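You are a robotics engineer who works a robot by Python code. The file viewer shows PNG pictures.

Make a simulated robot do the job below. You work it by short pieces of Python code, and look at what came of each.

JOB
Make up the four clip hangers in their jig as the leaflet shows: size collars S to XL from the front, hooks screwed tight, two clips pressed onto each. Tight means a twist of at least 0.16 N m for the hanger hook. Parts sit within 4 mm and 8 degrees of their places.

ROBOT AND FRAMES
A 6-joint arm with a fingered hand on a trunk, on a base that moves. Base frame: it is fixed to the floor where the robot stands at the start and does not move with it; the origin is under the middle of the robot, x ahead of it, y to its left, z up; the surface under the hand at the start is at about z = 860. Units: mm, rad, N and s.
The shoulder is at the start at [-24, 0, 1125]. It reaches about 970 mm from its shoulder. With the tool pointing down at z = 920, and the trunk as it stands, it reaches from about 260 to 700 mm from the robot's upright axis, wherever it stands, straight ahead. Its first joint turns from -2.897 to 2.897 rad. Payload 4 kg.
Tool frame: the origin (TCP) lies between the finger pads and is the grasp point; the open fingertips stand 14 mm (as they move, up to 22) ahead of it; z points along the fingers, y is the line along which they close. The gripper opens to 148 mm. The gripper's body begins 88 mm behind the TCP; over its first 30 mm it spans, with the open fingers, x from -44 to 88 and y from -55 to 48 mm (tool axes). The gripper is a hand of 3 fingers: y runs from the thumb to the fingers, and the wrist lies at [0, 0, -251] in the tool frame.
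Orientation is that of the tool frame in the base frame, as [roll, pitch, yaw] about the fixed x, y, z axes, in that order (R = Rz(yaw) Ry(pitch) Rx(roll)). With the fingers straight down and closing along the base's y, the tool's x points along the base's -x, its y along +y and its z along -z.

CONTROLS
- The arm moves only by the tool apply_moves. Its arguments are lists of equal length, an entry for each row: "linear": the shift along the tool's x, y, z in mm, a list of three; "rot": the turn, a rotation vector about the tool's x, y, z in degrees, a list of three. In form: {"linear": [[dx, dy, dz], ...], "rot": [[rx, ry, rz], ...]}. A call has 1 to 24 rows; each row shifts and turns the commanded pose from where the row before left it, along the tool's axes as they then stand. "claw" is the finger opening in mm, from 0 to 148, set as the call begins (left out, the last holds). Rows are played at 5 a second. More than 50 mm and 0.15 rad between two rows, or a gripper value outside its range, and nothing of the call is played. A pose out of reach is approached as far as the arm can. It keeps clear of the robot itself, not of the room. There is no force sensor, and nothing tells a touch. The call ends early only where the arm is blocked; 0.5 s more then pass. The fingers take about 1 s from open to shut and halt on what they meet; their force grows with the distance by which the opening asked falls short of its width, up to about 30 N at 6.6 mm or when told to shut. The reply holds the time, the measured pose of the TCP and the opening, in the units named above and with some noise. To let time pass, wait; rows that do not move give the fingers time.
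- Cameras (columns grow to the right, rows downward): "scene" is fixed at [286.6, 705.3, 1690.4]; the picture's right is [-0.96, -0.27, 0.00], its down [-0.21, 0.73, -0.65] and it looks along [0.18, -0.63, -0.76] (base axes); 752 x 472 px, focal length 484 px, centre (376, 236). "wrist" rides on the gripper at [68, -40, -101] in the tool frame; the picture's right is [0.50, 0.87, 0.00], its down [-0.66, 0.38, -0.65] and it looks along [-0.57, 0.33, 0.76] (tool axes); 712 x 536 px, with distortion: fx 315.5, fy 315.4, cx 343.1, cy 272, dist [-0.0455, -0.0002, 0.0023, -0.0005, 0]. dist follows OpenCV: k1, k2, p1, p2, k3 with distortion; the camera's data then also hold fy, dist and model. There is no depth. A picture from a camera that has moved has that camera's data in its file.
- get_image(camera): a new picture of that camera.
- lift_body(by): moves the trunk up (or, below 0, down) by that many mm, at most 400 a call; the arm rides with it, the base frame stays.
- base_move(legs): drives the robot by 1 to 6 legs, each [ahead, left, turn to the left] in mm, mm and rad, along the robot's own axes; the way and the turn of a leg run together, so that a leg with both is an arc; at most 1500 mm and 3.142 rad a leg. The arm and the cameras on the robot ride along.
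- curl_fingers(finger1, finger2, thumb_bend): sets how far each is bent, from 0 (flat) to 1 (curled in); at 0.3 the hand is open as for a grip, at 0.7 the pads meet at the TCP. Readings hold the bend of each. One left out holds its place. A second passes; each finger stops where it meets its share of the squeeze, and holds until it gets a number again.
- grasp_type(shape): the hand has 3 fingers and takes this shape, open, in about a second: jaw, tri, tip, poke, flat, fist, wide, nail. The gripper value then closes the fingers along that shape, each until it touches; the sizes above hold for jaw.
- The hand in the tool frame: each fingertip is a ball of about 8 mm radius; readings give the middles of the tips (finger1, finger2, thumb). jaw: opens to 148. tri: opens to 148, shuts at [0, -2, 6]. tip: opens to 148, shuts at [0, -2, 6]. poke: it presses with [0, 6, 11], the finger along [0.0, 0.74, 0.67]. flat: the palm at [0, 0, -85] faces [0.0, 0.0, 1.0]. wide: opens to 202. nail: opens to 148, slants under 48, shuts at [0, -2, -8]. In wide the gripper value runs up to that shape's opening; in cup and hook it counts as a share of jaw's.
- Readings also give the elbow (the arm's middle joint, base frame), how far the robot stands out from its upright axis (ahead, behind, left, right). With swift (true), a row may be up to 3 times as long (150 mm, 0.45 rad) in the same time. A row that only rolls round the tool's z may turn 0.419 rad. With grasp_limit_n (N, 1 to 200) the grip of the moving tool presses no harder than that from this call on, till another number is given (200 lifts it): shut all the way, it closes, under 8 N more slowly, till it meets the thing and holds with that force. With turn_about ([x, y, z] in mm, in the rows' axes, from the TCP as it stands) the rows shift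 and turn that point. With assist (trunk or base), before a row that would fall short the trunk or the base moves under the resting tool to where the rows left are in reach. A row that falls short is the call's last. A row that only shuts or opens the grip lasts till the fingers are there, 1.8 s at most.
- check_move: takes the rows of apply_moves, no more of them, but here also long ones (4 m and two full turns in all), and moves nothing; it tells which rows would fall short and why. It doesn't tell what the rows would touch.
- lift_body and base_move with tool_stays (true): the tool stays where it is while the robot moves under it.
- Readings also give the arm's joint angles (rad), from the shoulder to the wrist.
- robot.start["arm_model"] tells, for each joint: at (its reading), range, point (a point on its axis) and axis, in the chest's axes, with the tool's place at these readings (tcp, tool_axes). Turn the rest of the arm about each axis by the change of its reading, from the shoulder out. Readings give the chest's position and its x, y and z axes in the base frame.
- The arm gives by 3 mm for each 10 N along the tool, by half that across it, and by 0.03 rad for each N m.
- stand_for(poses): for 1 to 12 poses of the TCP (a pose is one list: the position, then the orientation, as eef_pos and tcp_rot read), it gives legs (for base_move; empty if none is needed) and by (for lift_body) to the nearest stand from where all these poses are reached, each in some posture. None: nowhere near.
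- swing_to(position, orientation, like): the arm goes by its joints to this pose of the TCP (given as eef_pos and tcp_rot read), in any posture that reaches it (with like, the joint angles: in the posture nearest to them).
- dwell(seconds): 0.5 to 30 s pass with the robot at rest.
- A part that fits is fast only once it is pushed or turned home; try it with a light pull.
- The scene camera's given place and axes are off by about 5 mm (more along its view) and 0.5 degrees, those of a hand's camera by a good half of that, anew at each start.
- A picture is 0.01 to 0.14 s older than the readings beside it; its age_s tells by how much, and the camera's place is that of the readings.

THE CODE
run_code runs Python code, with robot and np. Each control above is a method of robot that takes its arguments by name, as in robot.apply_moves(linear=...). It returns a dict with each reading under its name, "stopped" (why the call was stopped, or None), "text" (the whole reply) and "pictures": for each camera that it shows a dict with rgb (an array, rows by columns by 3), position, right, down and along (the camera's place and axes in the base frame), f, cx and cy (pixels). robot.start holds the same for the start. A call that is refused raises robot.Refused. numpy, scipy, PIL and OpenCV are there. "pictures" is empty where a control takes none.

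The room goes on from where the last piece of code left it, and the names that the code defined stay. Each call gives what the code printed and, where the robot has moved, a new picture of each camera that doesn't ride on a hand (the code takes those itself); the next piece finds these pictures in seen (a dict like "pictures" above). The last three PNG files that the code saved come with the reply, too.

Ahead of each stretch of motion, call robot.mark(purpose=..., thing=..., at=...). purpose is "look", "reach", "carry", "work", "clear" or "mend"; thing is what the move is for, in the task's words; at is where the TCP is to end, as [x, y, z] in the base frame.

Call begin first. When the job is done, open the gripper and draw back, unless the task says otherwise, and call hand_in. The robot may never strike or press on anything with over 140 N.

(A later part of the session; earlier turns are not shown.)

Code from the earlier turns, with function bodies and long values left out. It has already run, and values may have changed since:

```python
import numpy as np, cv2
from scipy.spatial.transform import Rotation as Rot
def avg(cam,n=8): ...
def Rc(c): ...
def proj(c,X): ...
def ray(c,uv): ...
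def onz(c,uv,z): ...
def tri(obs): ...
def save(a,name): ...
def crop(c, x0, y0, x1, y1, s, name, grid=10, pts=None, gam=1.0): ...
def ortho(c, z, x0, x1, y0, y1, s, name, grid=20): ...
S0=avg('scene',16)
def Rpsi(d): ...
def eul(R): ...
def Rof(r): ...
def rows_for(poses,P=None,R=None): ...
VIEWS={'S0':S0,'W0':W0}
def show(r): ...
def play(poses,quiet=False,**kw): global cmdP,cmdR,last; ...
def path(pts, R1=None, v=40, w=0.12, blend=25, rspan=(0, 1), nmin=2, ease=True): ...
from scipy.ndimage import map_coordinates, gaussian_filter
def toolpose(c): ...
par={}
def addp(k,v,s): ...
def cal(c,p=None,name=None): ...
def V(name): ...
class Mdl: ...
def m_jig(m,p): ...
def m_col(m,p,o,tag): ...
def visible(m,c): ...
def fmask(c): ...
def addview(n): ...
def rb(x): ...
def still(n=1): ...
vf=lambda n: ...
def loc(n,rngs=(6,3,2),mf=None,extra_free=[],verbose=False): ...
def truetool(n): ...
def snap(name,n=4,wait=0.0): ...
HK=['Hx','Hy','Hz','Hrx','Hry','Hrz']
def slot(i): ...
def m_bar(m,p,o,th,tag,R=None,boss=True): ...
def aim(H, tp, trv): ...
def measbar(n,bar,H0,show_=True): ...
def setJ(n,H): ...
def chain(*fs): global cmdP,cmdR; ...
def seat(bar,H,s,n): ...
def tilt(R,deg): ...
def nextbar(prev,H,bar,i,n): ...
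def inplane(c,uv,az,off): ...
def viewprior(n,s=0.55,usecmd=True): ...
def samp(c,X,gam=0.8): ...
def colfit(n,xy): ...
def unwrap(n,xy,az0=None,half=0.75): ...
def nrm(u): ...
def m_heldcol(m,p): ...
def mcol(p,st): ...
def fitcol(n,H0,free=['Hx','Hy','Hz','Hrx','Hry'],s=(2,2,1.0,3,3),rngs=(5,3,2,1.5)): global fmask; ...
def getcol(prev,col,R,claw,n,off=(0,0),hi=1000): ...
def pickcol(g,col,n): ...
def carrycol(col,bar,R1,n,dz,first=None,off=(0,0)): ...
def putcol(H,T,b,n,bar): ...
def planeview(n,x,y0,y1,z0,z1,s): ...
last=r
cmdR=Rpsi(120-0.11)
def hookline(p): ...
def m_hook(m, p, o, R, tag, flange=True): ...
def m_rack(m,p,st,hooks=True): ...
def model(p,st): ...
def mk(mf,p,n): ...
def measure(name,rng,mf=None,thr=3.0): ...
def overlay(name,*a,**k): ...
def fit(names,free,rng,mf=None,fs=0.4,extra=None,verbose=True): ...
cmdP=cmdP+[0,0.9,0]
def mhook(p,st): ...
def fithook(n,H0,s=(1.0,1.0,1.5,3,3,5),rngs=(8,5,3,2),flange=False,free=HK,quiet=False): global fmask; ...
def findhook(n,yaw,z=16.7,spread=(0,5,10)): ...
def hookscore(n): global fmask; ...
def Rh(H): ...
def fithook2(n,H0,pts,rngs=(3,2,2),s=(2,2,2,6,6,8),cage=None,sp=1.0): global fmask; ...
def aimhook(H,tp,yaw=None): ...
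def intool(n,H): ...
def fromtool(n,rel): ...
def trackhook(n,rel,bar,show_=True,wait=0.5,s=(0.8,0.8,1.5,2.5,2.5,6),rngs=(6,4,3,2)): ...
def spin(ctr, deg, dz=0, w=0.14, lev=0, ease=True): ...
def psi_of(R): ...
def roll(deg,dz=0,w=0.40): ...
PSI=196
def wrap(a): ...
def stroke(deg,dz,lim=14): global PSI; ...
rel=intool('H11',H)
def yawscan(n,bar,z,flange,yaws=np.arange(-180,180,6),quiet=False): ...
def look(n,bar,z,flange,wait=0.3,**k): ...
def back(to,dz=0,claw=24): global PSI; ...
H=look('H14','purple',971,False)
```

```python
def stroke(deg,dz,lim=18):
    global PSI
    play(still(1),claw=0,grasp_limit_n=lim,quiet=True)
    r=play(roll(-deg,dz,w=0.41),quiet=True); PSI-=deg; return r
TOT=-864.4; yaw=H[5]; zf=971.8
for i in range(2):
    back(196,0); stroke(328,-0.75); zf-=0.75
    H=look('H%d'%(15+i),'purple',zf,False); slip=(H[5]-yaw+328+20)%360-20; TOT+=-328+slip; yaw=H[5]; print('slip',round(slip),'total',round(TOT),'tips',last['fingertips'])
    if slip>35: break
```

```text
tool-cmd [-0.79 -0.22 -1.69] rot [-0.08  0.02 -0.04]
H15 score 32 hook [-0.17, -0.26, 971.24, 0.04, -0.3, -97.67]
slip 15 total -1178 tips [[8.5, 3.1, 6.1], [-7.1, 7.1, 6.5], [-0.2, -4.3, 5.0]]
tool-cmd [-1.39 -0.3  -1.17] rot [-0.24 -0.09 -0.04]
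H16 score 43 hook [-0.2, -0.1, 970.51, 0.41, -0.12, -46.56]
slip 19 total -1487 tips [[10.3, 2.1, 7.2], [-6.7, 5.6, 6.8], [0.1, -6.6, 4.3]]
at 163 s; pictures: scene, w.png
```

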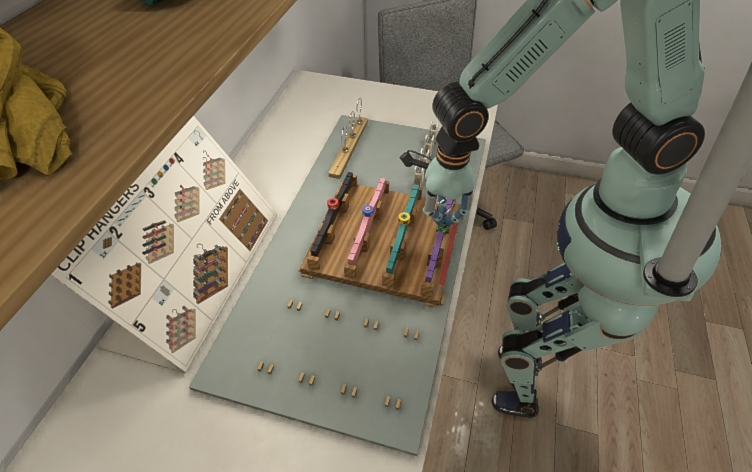

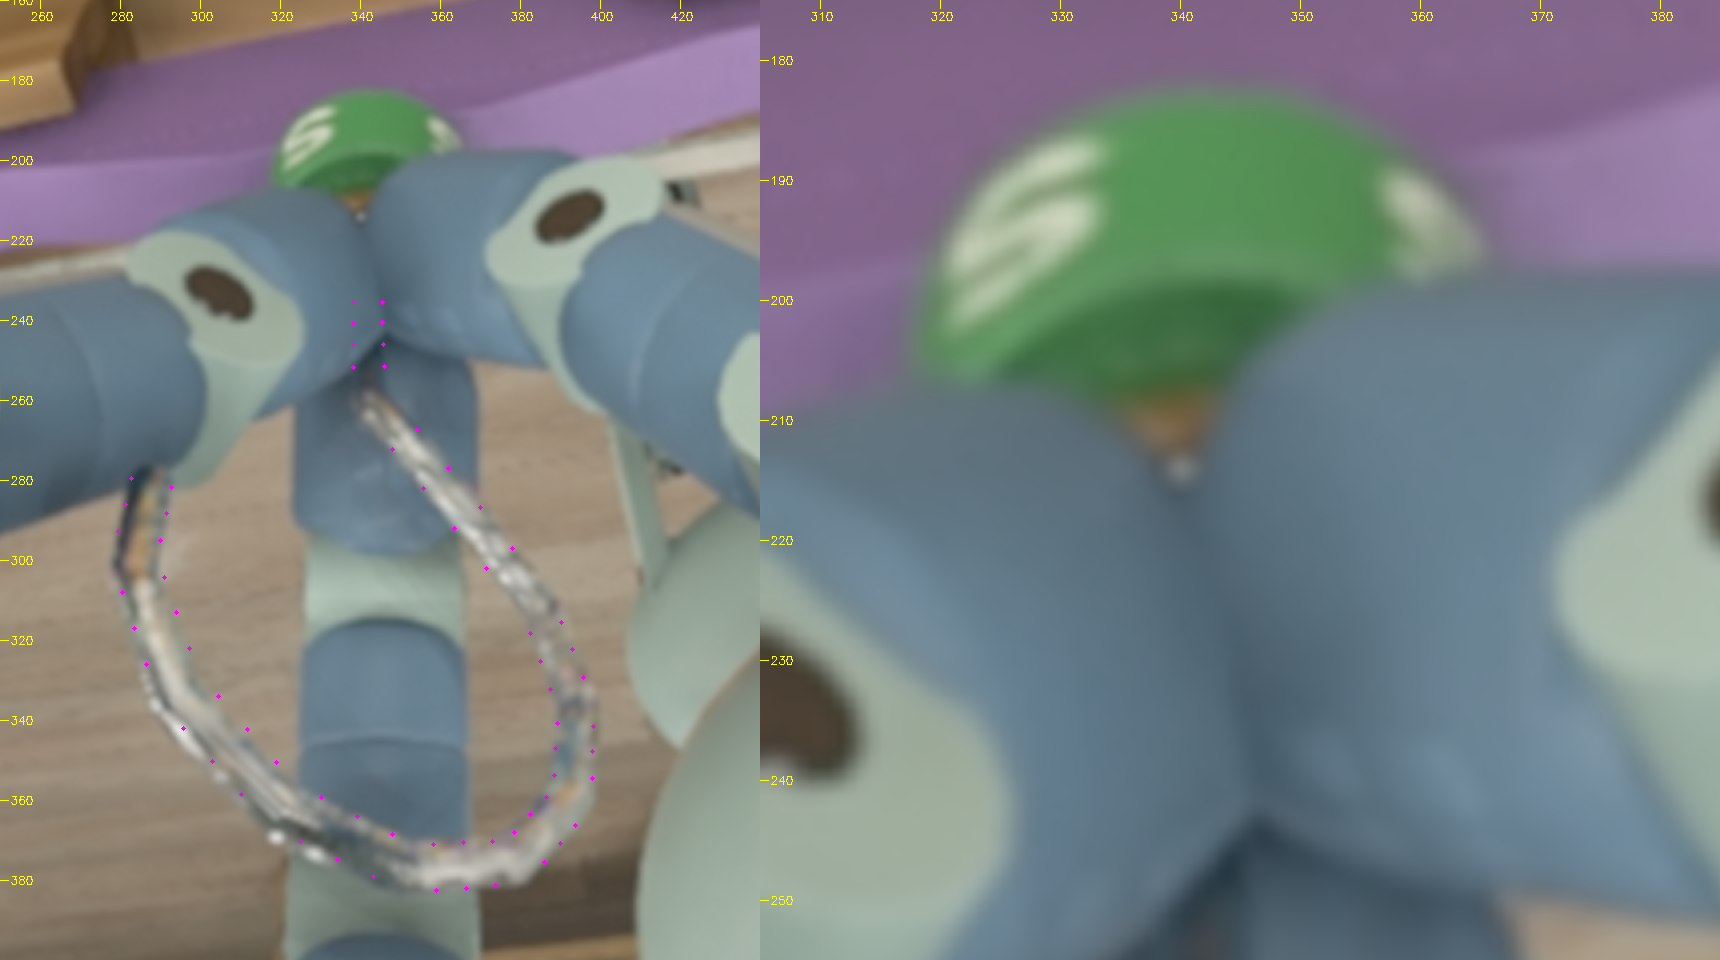

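```python
for i in range(3):
    back(196,0); stroke(328,-0.7); zf-=0.7
    H=look('H%d'%(17+i),'purple',zf,False); slip=(H[5]-yaw+328+20)%360-20; TOT+=-328+slip; yaw=H[5]; print('slip',round(slip),'total',round(TOT),'tips',last['fingertips'],last['tcp_rot'])
    if slip>30: break
```

```text
tool-cmd [ 1.18  3.29 -0.97] rot [ 0.65 -0.38 -0.4 ]
H17 score 23 hook [-0.17, -0.48, 969.12, 0.3, -0.16, 91.18]
slip 106 total -1709 tips [[7.1, -5.6, 2.4], [11.5, 8.1, -2.9], [0.0, -3.0, 6.1]] [-3.129, 0.0, -0.735]
at 172 s; pictures: scene, w.png
```

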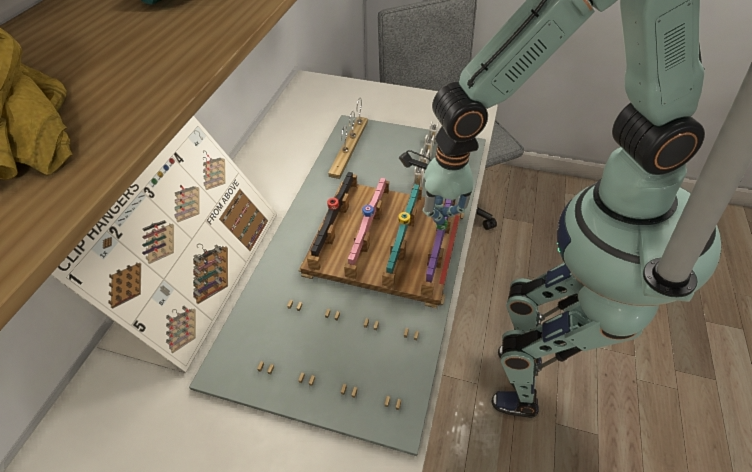

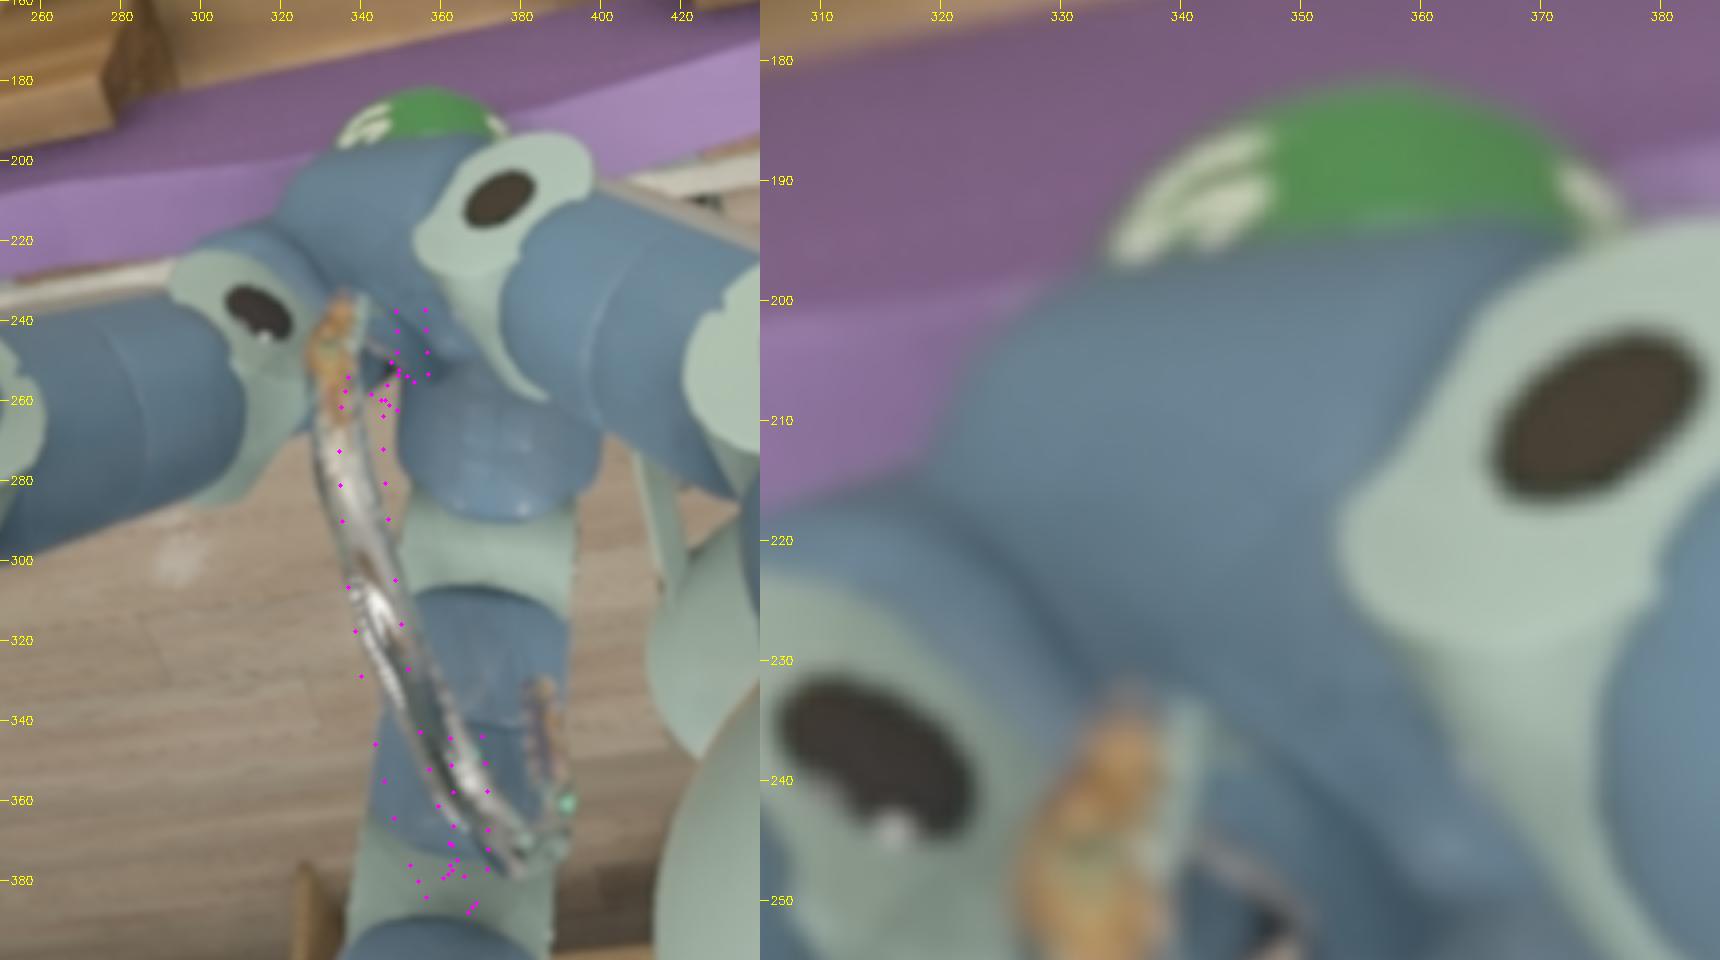

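```python
crop(VIEWS['H17'],100,80,660,500,2.5,'w2.png')
r=play(still(4),claw=30)
H=look('H18','purple',969.5,True)
overlay('H18',(0,0,712,536),2.2,'w3.png');
```

```text
t 173.7 pos [341.4, 24.6, 985.6] err [-0.1  0.8 -0.8] roterr [-0.05 -0.11  0.35] grip 29.7 bend [0.62, 0.62, 0.62] stop None
   tips [[19.4, 10.0, 6.3], [-20.0, 11.2, 6.1], [0.8, -22.6, 5.6]] q [-0.511, 0.206, 0.0, 2.089, -0.098, 0.731, 2.878]
tool-cmd [ 0.14  1.28 -1.58] rot [ 0.03 -0.22  0.12]
H18 score 71 hook [-0.18, 0.5, 968.93, 0.86, 0.77, 103.2]
at 174 s; pictures: scene, w2.png, w.png, w3.png
```

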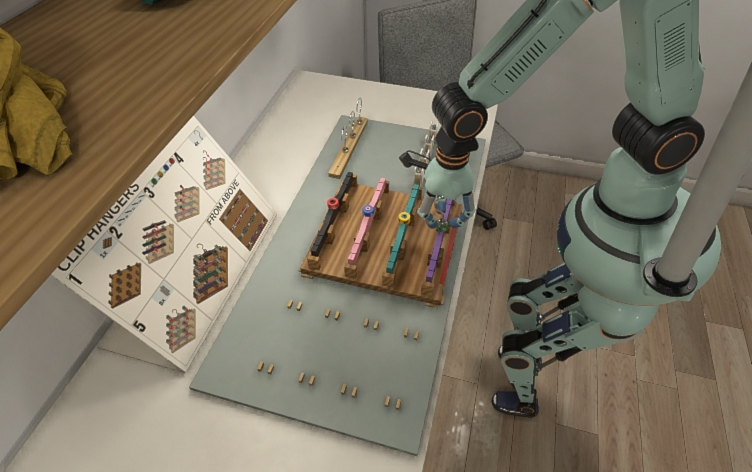

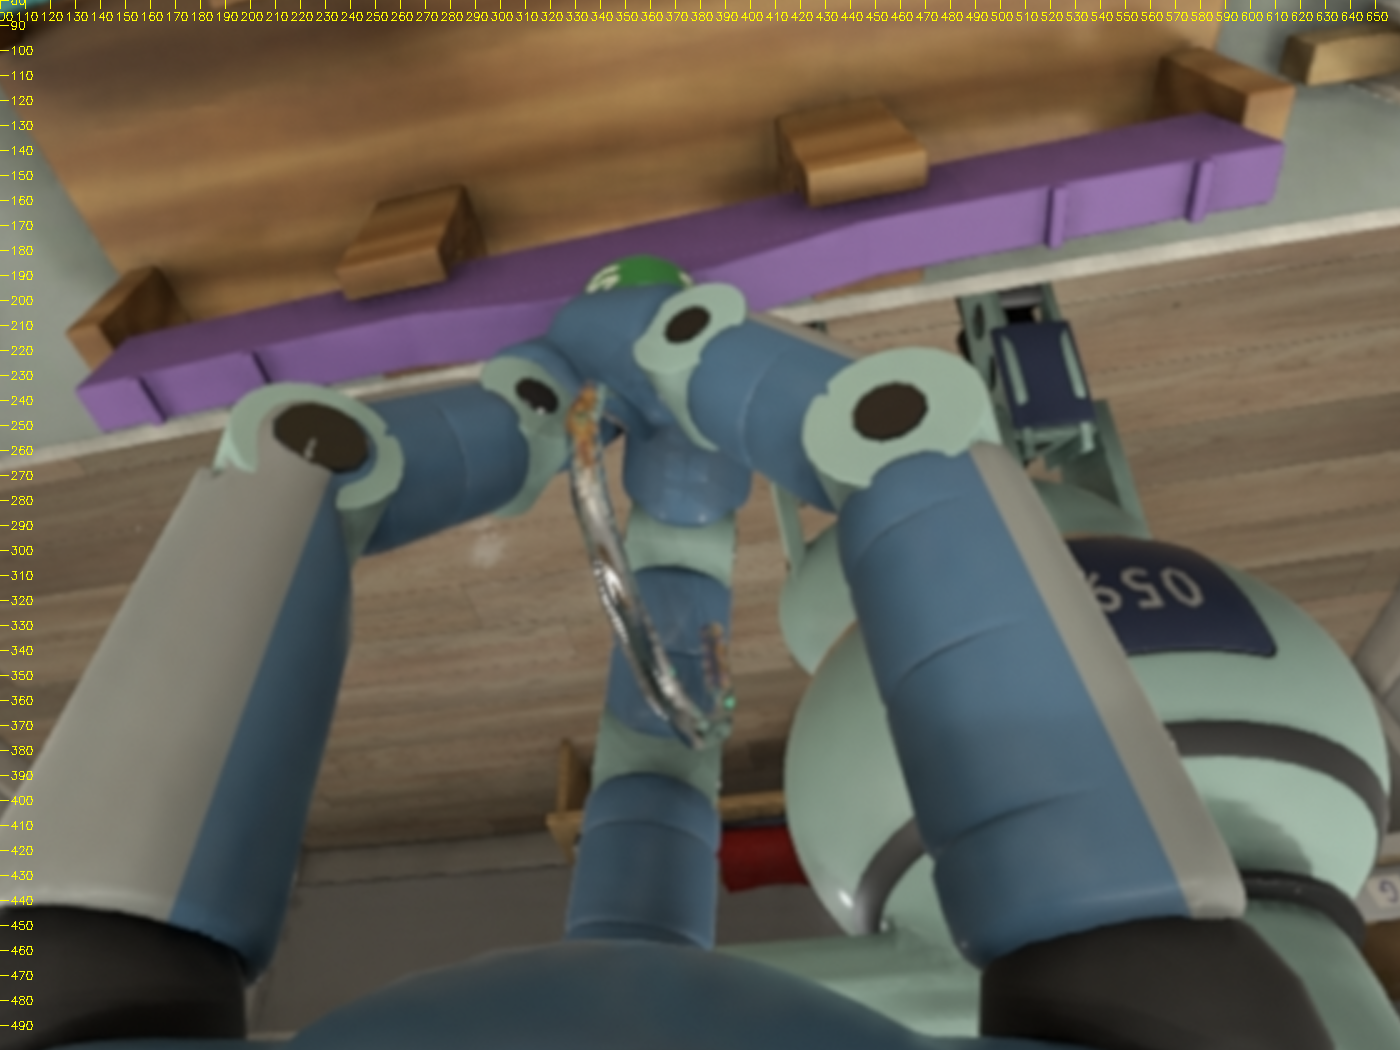

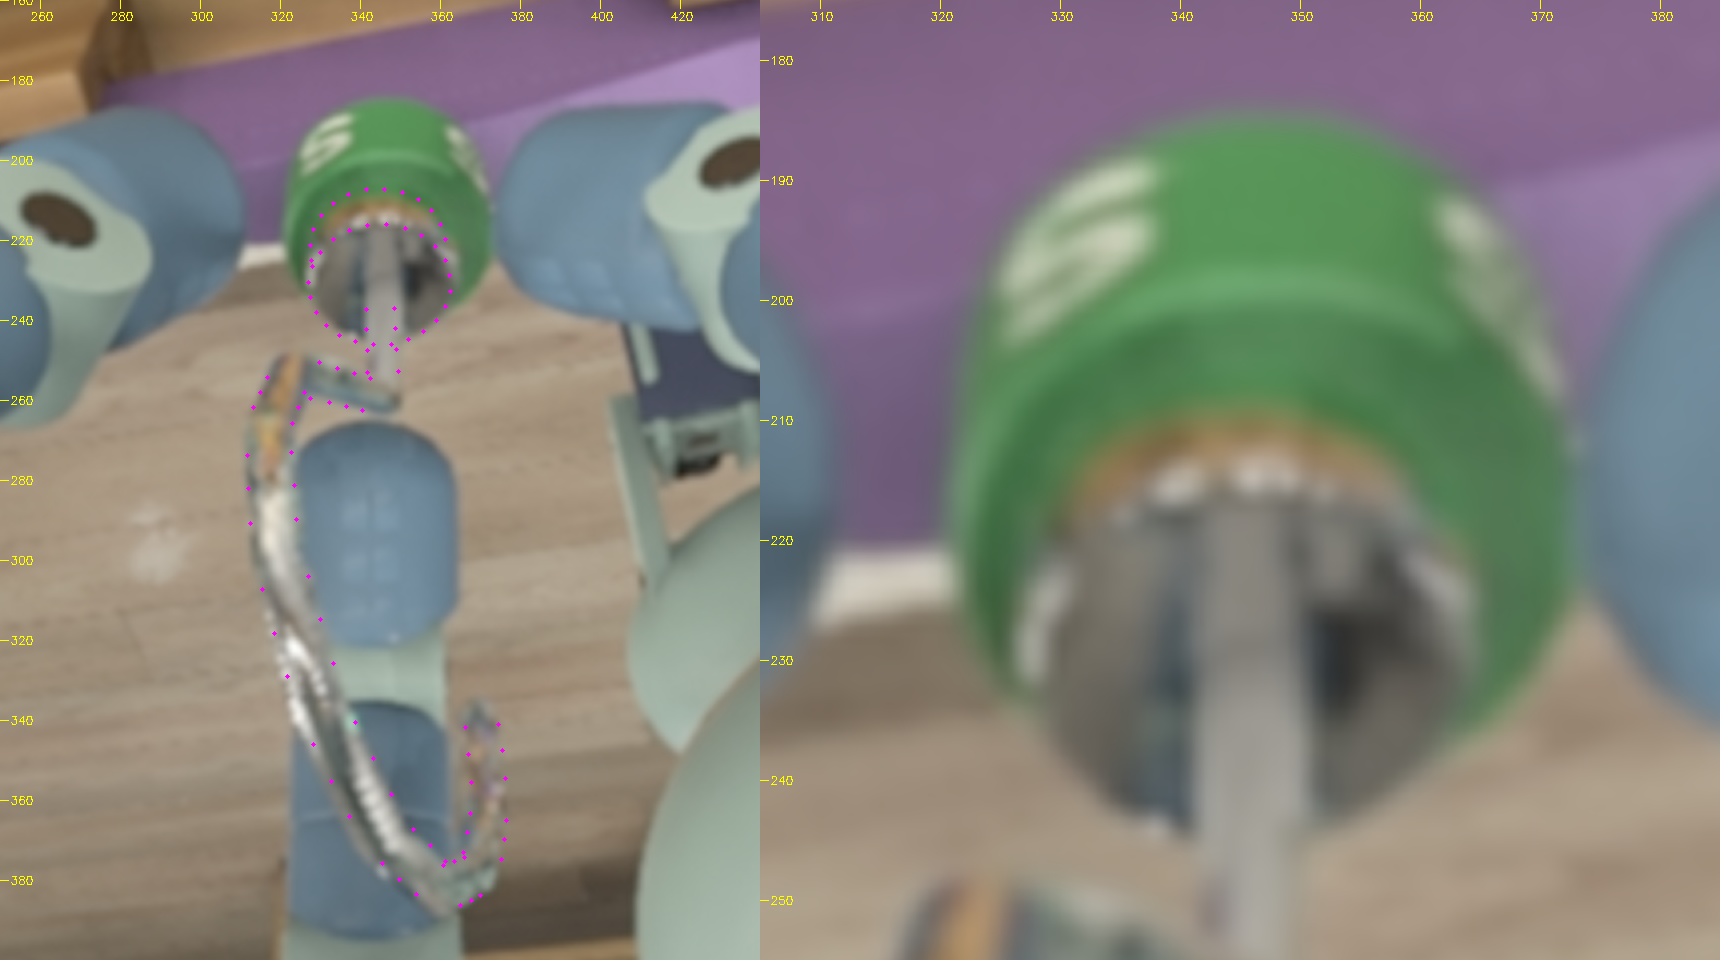

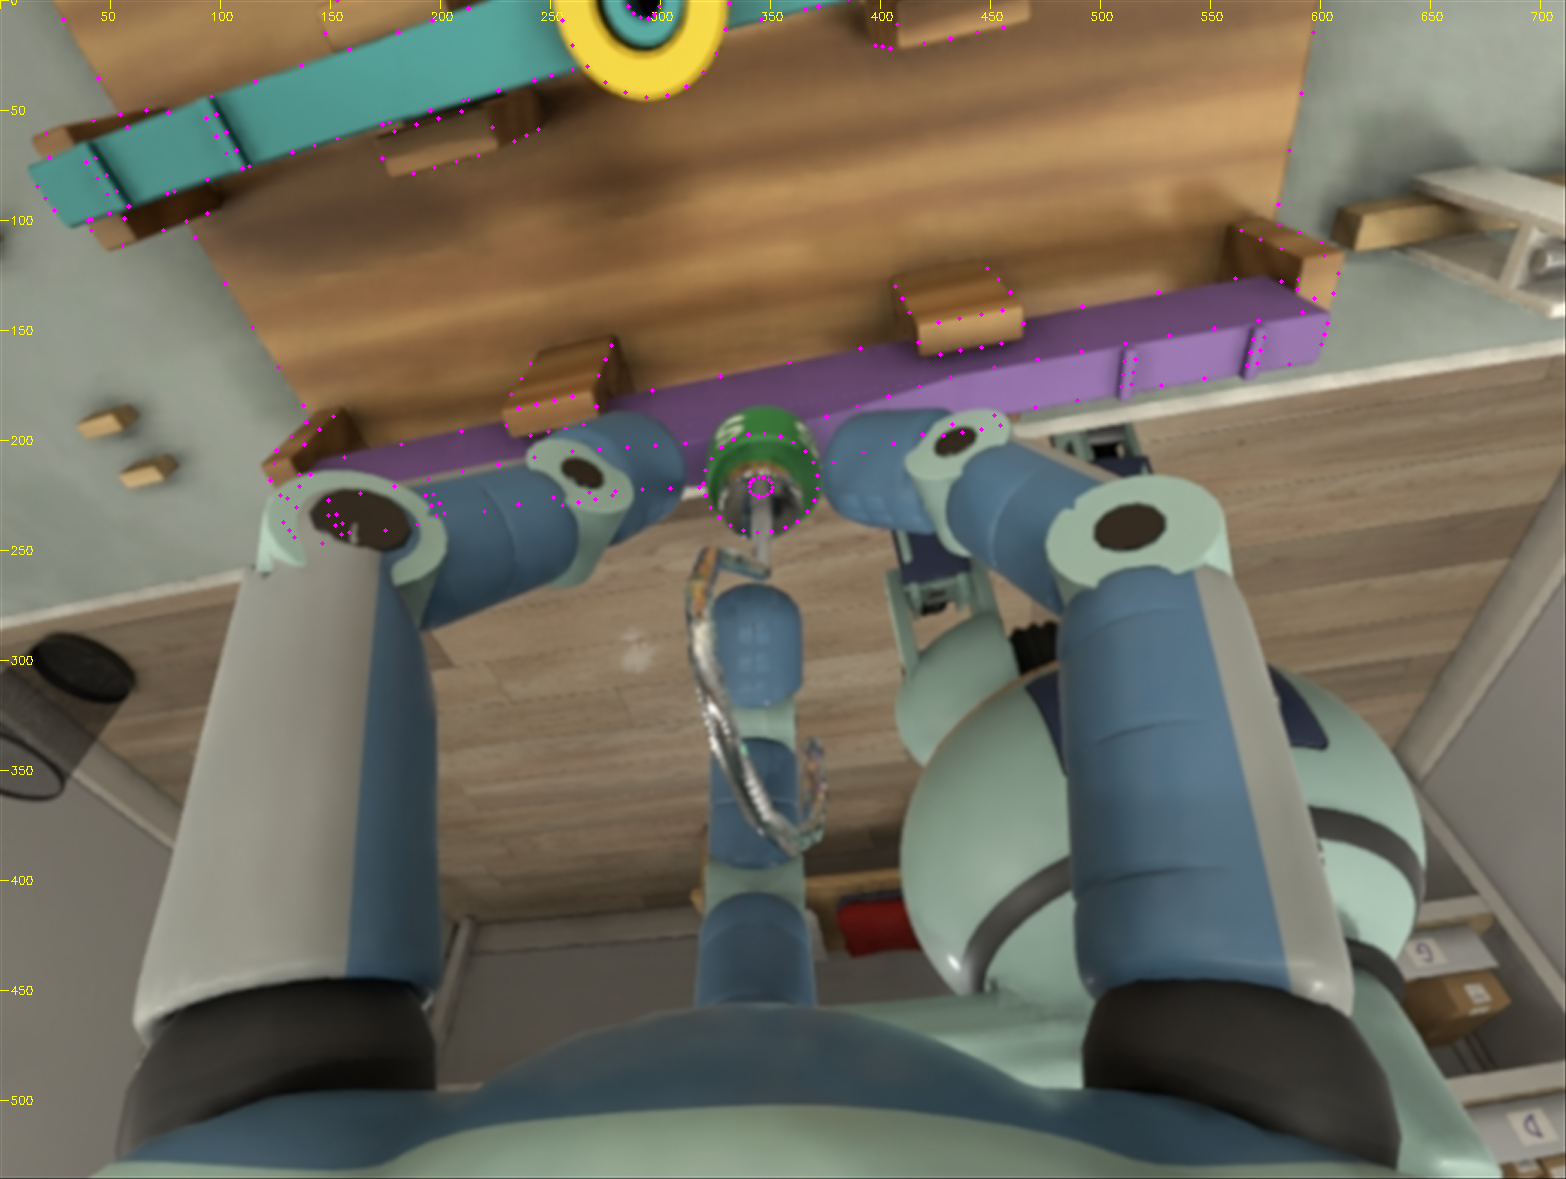

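```python
yaw=H[5]; zf=969.0; b=np.array([par['purpleJx'],par['purpleJy']])
def uvec(a): return np.array([np.cos(np.radians(a)),np.sin(np.radians(a))])
ps=yaw-90
tp=np.r_[b+22.0*uvec(ps),zf+48.5+1.5+5.5]
robot.mark(purpose='reach',thing='hanger hook (loop)',at=tp.tolist())
r=play(chain(lambda:roll(ps-PSI),lambda:path([np.r_[b+4*uvec(ps),tp[2]-5],tp],v=14,blend=10)),claw=112); PSI=ps
c=snap('H19',6,0.4); loc('H19'); T,R=truetool('H19'); print(T-cmdP); H=yawscan('H19','purple',zf,True)
L=hookline(par)@Rh(H).T+H[:3]; print(((L-T)@R)[[3,9,10]].round(1))
overlay('H19',(0,0,712,536),2.2,'w.png',mf=mhook);
```

```text
t 176.8 pos [362.8, 29.4, 1023.7] err [ 0.1  0.5 -0.8] roterr [ 0.2  -0.11 -0.12] grip 111.2 bend [0.4, 0.4, 0.4] stop None
   tips [[54.7, 31.8, 6.1], [-54.0, 31.5, 5.8], [-1.1, -63.4, 6.5]] q [-0.501, 0.185, 0.0, 1.981, -0.079, 0.857, 0.318]
[-0.30176773  1.14007621 -2.02985698]
H19 score 83 hook [-0.44, -0.47, 968.1, -0.09, 0.7, 103.13]
[[ -1.6  -1.    6.7]
 [ -1.7 -42.3   1.2]
 [ -1.7 -42.1  11.4]]
at 177 s; pictures: scene, w.png
```

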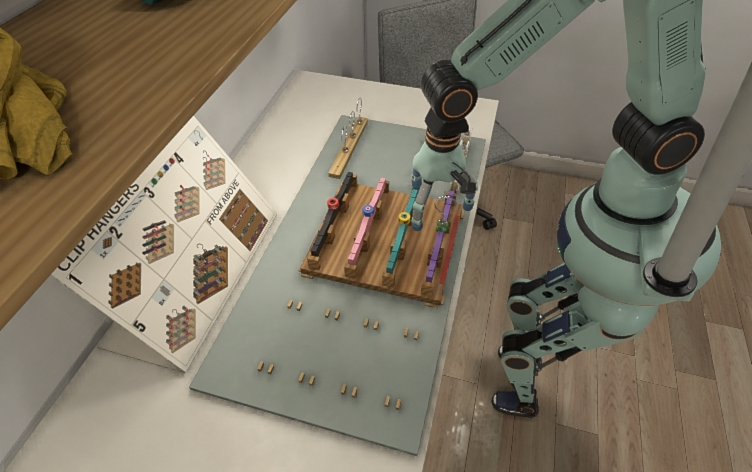

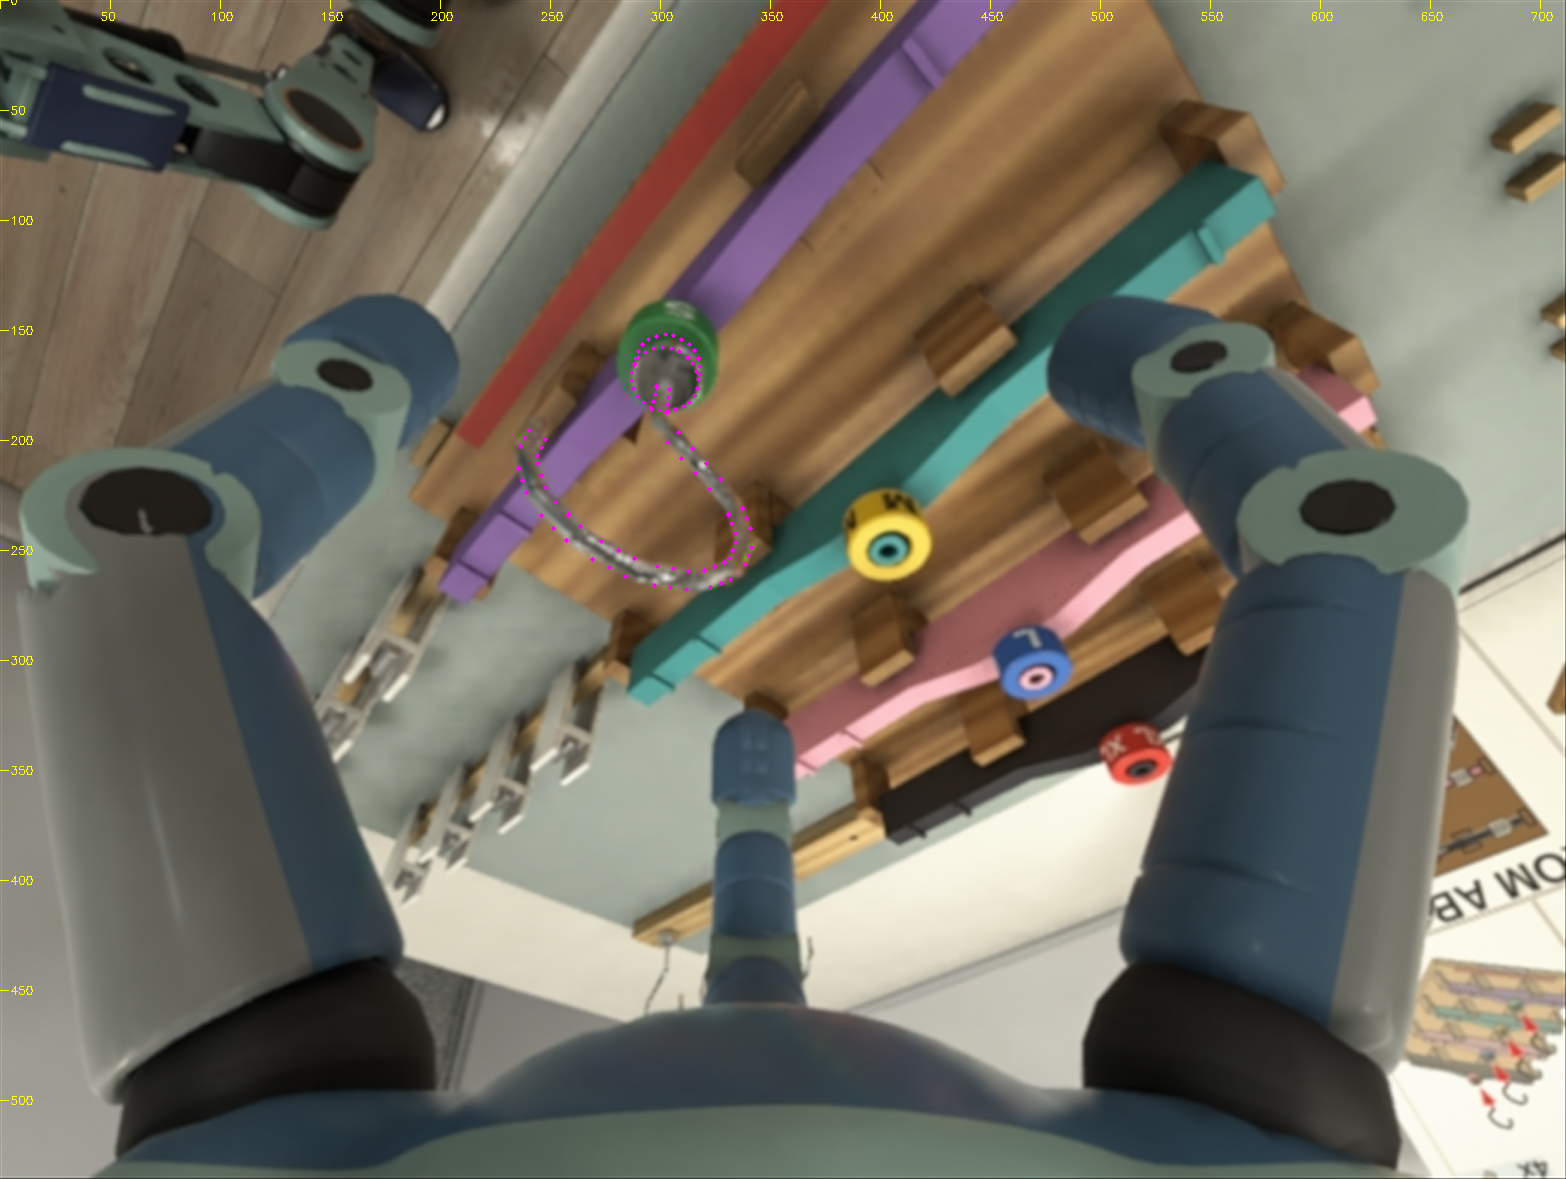

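```python
r=play([(cmdP+cmdR@[-1.5,0.5,0],cmdR)],grasp_limit_n=24,quiet=True)
r=robot.curl_fingers(finger1=0.7,finger2=0.7,thumb_bend=0.43); last=r; show(r)
c=snap('H20',4,0.2); a=crop(c,170,130,450,330,2.8,None)
r=robot.curl_fingers(finger1=0.72,finger2=0.72,thumb_bend=0.6); last=r; show(r)
c=snap('H21',6,0.3); loc('H21'); T,R=truetool('H21'); print(T-cmdP,np.degrees(Rot.from_matrix(R@cmdR.T).as_rotvec()).round(2))
save(np.hstack([a,crop(c,170,130,450,330,2.8,None)]),'w.png')
```

```text
t 178.7 pos [363.2, 27.9, 1024.0] err [-0.3  0.4 -0.5] roterr [ 0.28 -0.2  -0.07] grip 60.6 bend [0.59, 0.59, 0.44] stop None
   tips [[22.7, 12.8, 9.6], [-22.8, 14.0, 10.0], [-0.4, -58.4, 6.0]] q [-0.496, 0.187, 0.0, 1.979, -0.079, 0.857, 0.312]
t 180.0 pos [361.1, 28.0, 1021.2] err [-2.4  0.5 -3.3] roterr [ 0.18  0.01 -0.12] grip 6.1 bend [0.71, 0.72, 0.62] stop None
   tips [[6.1, 3.1, 4.6], [-5.0, 2.2, 3.4], [0.5, -16.5, 1.6]] q [-0.497, 0.185, 0.0, 1.99, -0.079, 0.85, 0.316]
[-2.10091821  1.62870201 -3.3665716 ] [ 0.22 -0.17 -0.25]
at 180 s; pictures: scene, w.png
```

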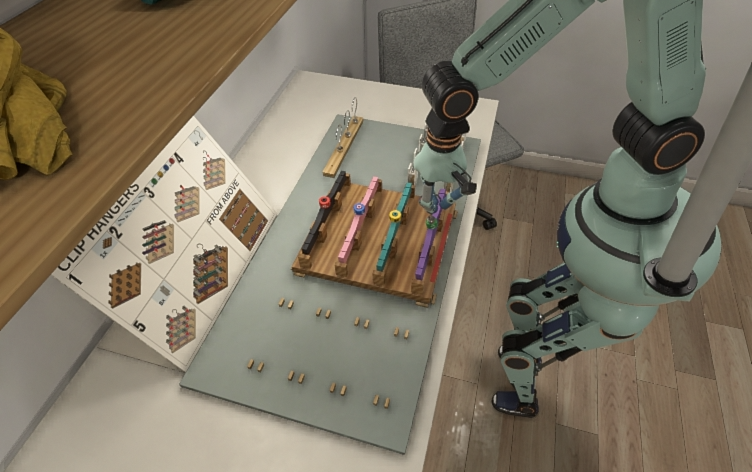

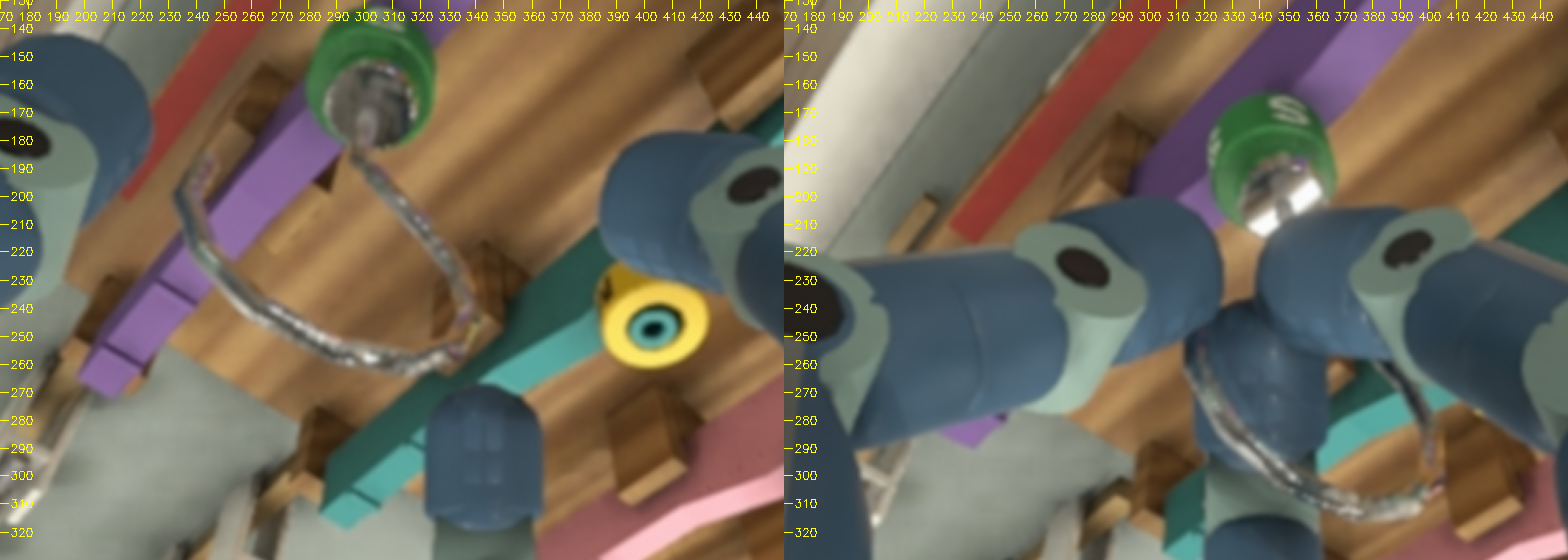

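```python
c=snap('H22',8); crop(c,0,0,712,536,2.2,'w.png',grid=50)
S2=avg('scene',12); VIEWS['S2']=S2
crop(S2,385,150,490,310,8,'s.png')
save(np.hstack([crop(S0,150,90,500,470,2.3,None,grid=50),crop(S2,150,90,500,470,2.3,None,grid=50)]),'s2.png')
```

```text
at 180 s; pictures: w.png, s.png, s2.png
```

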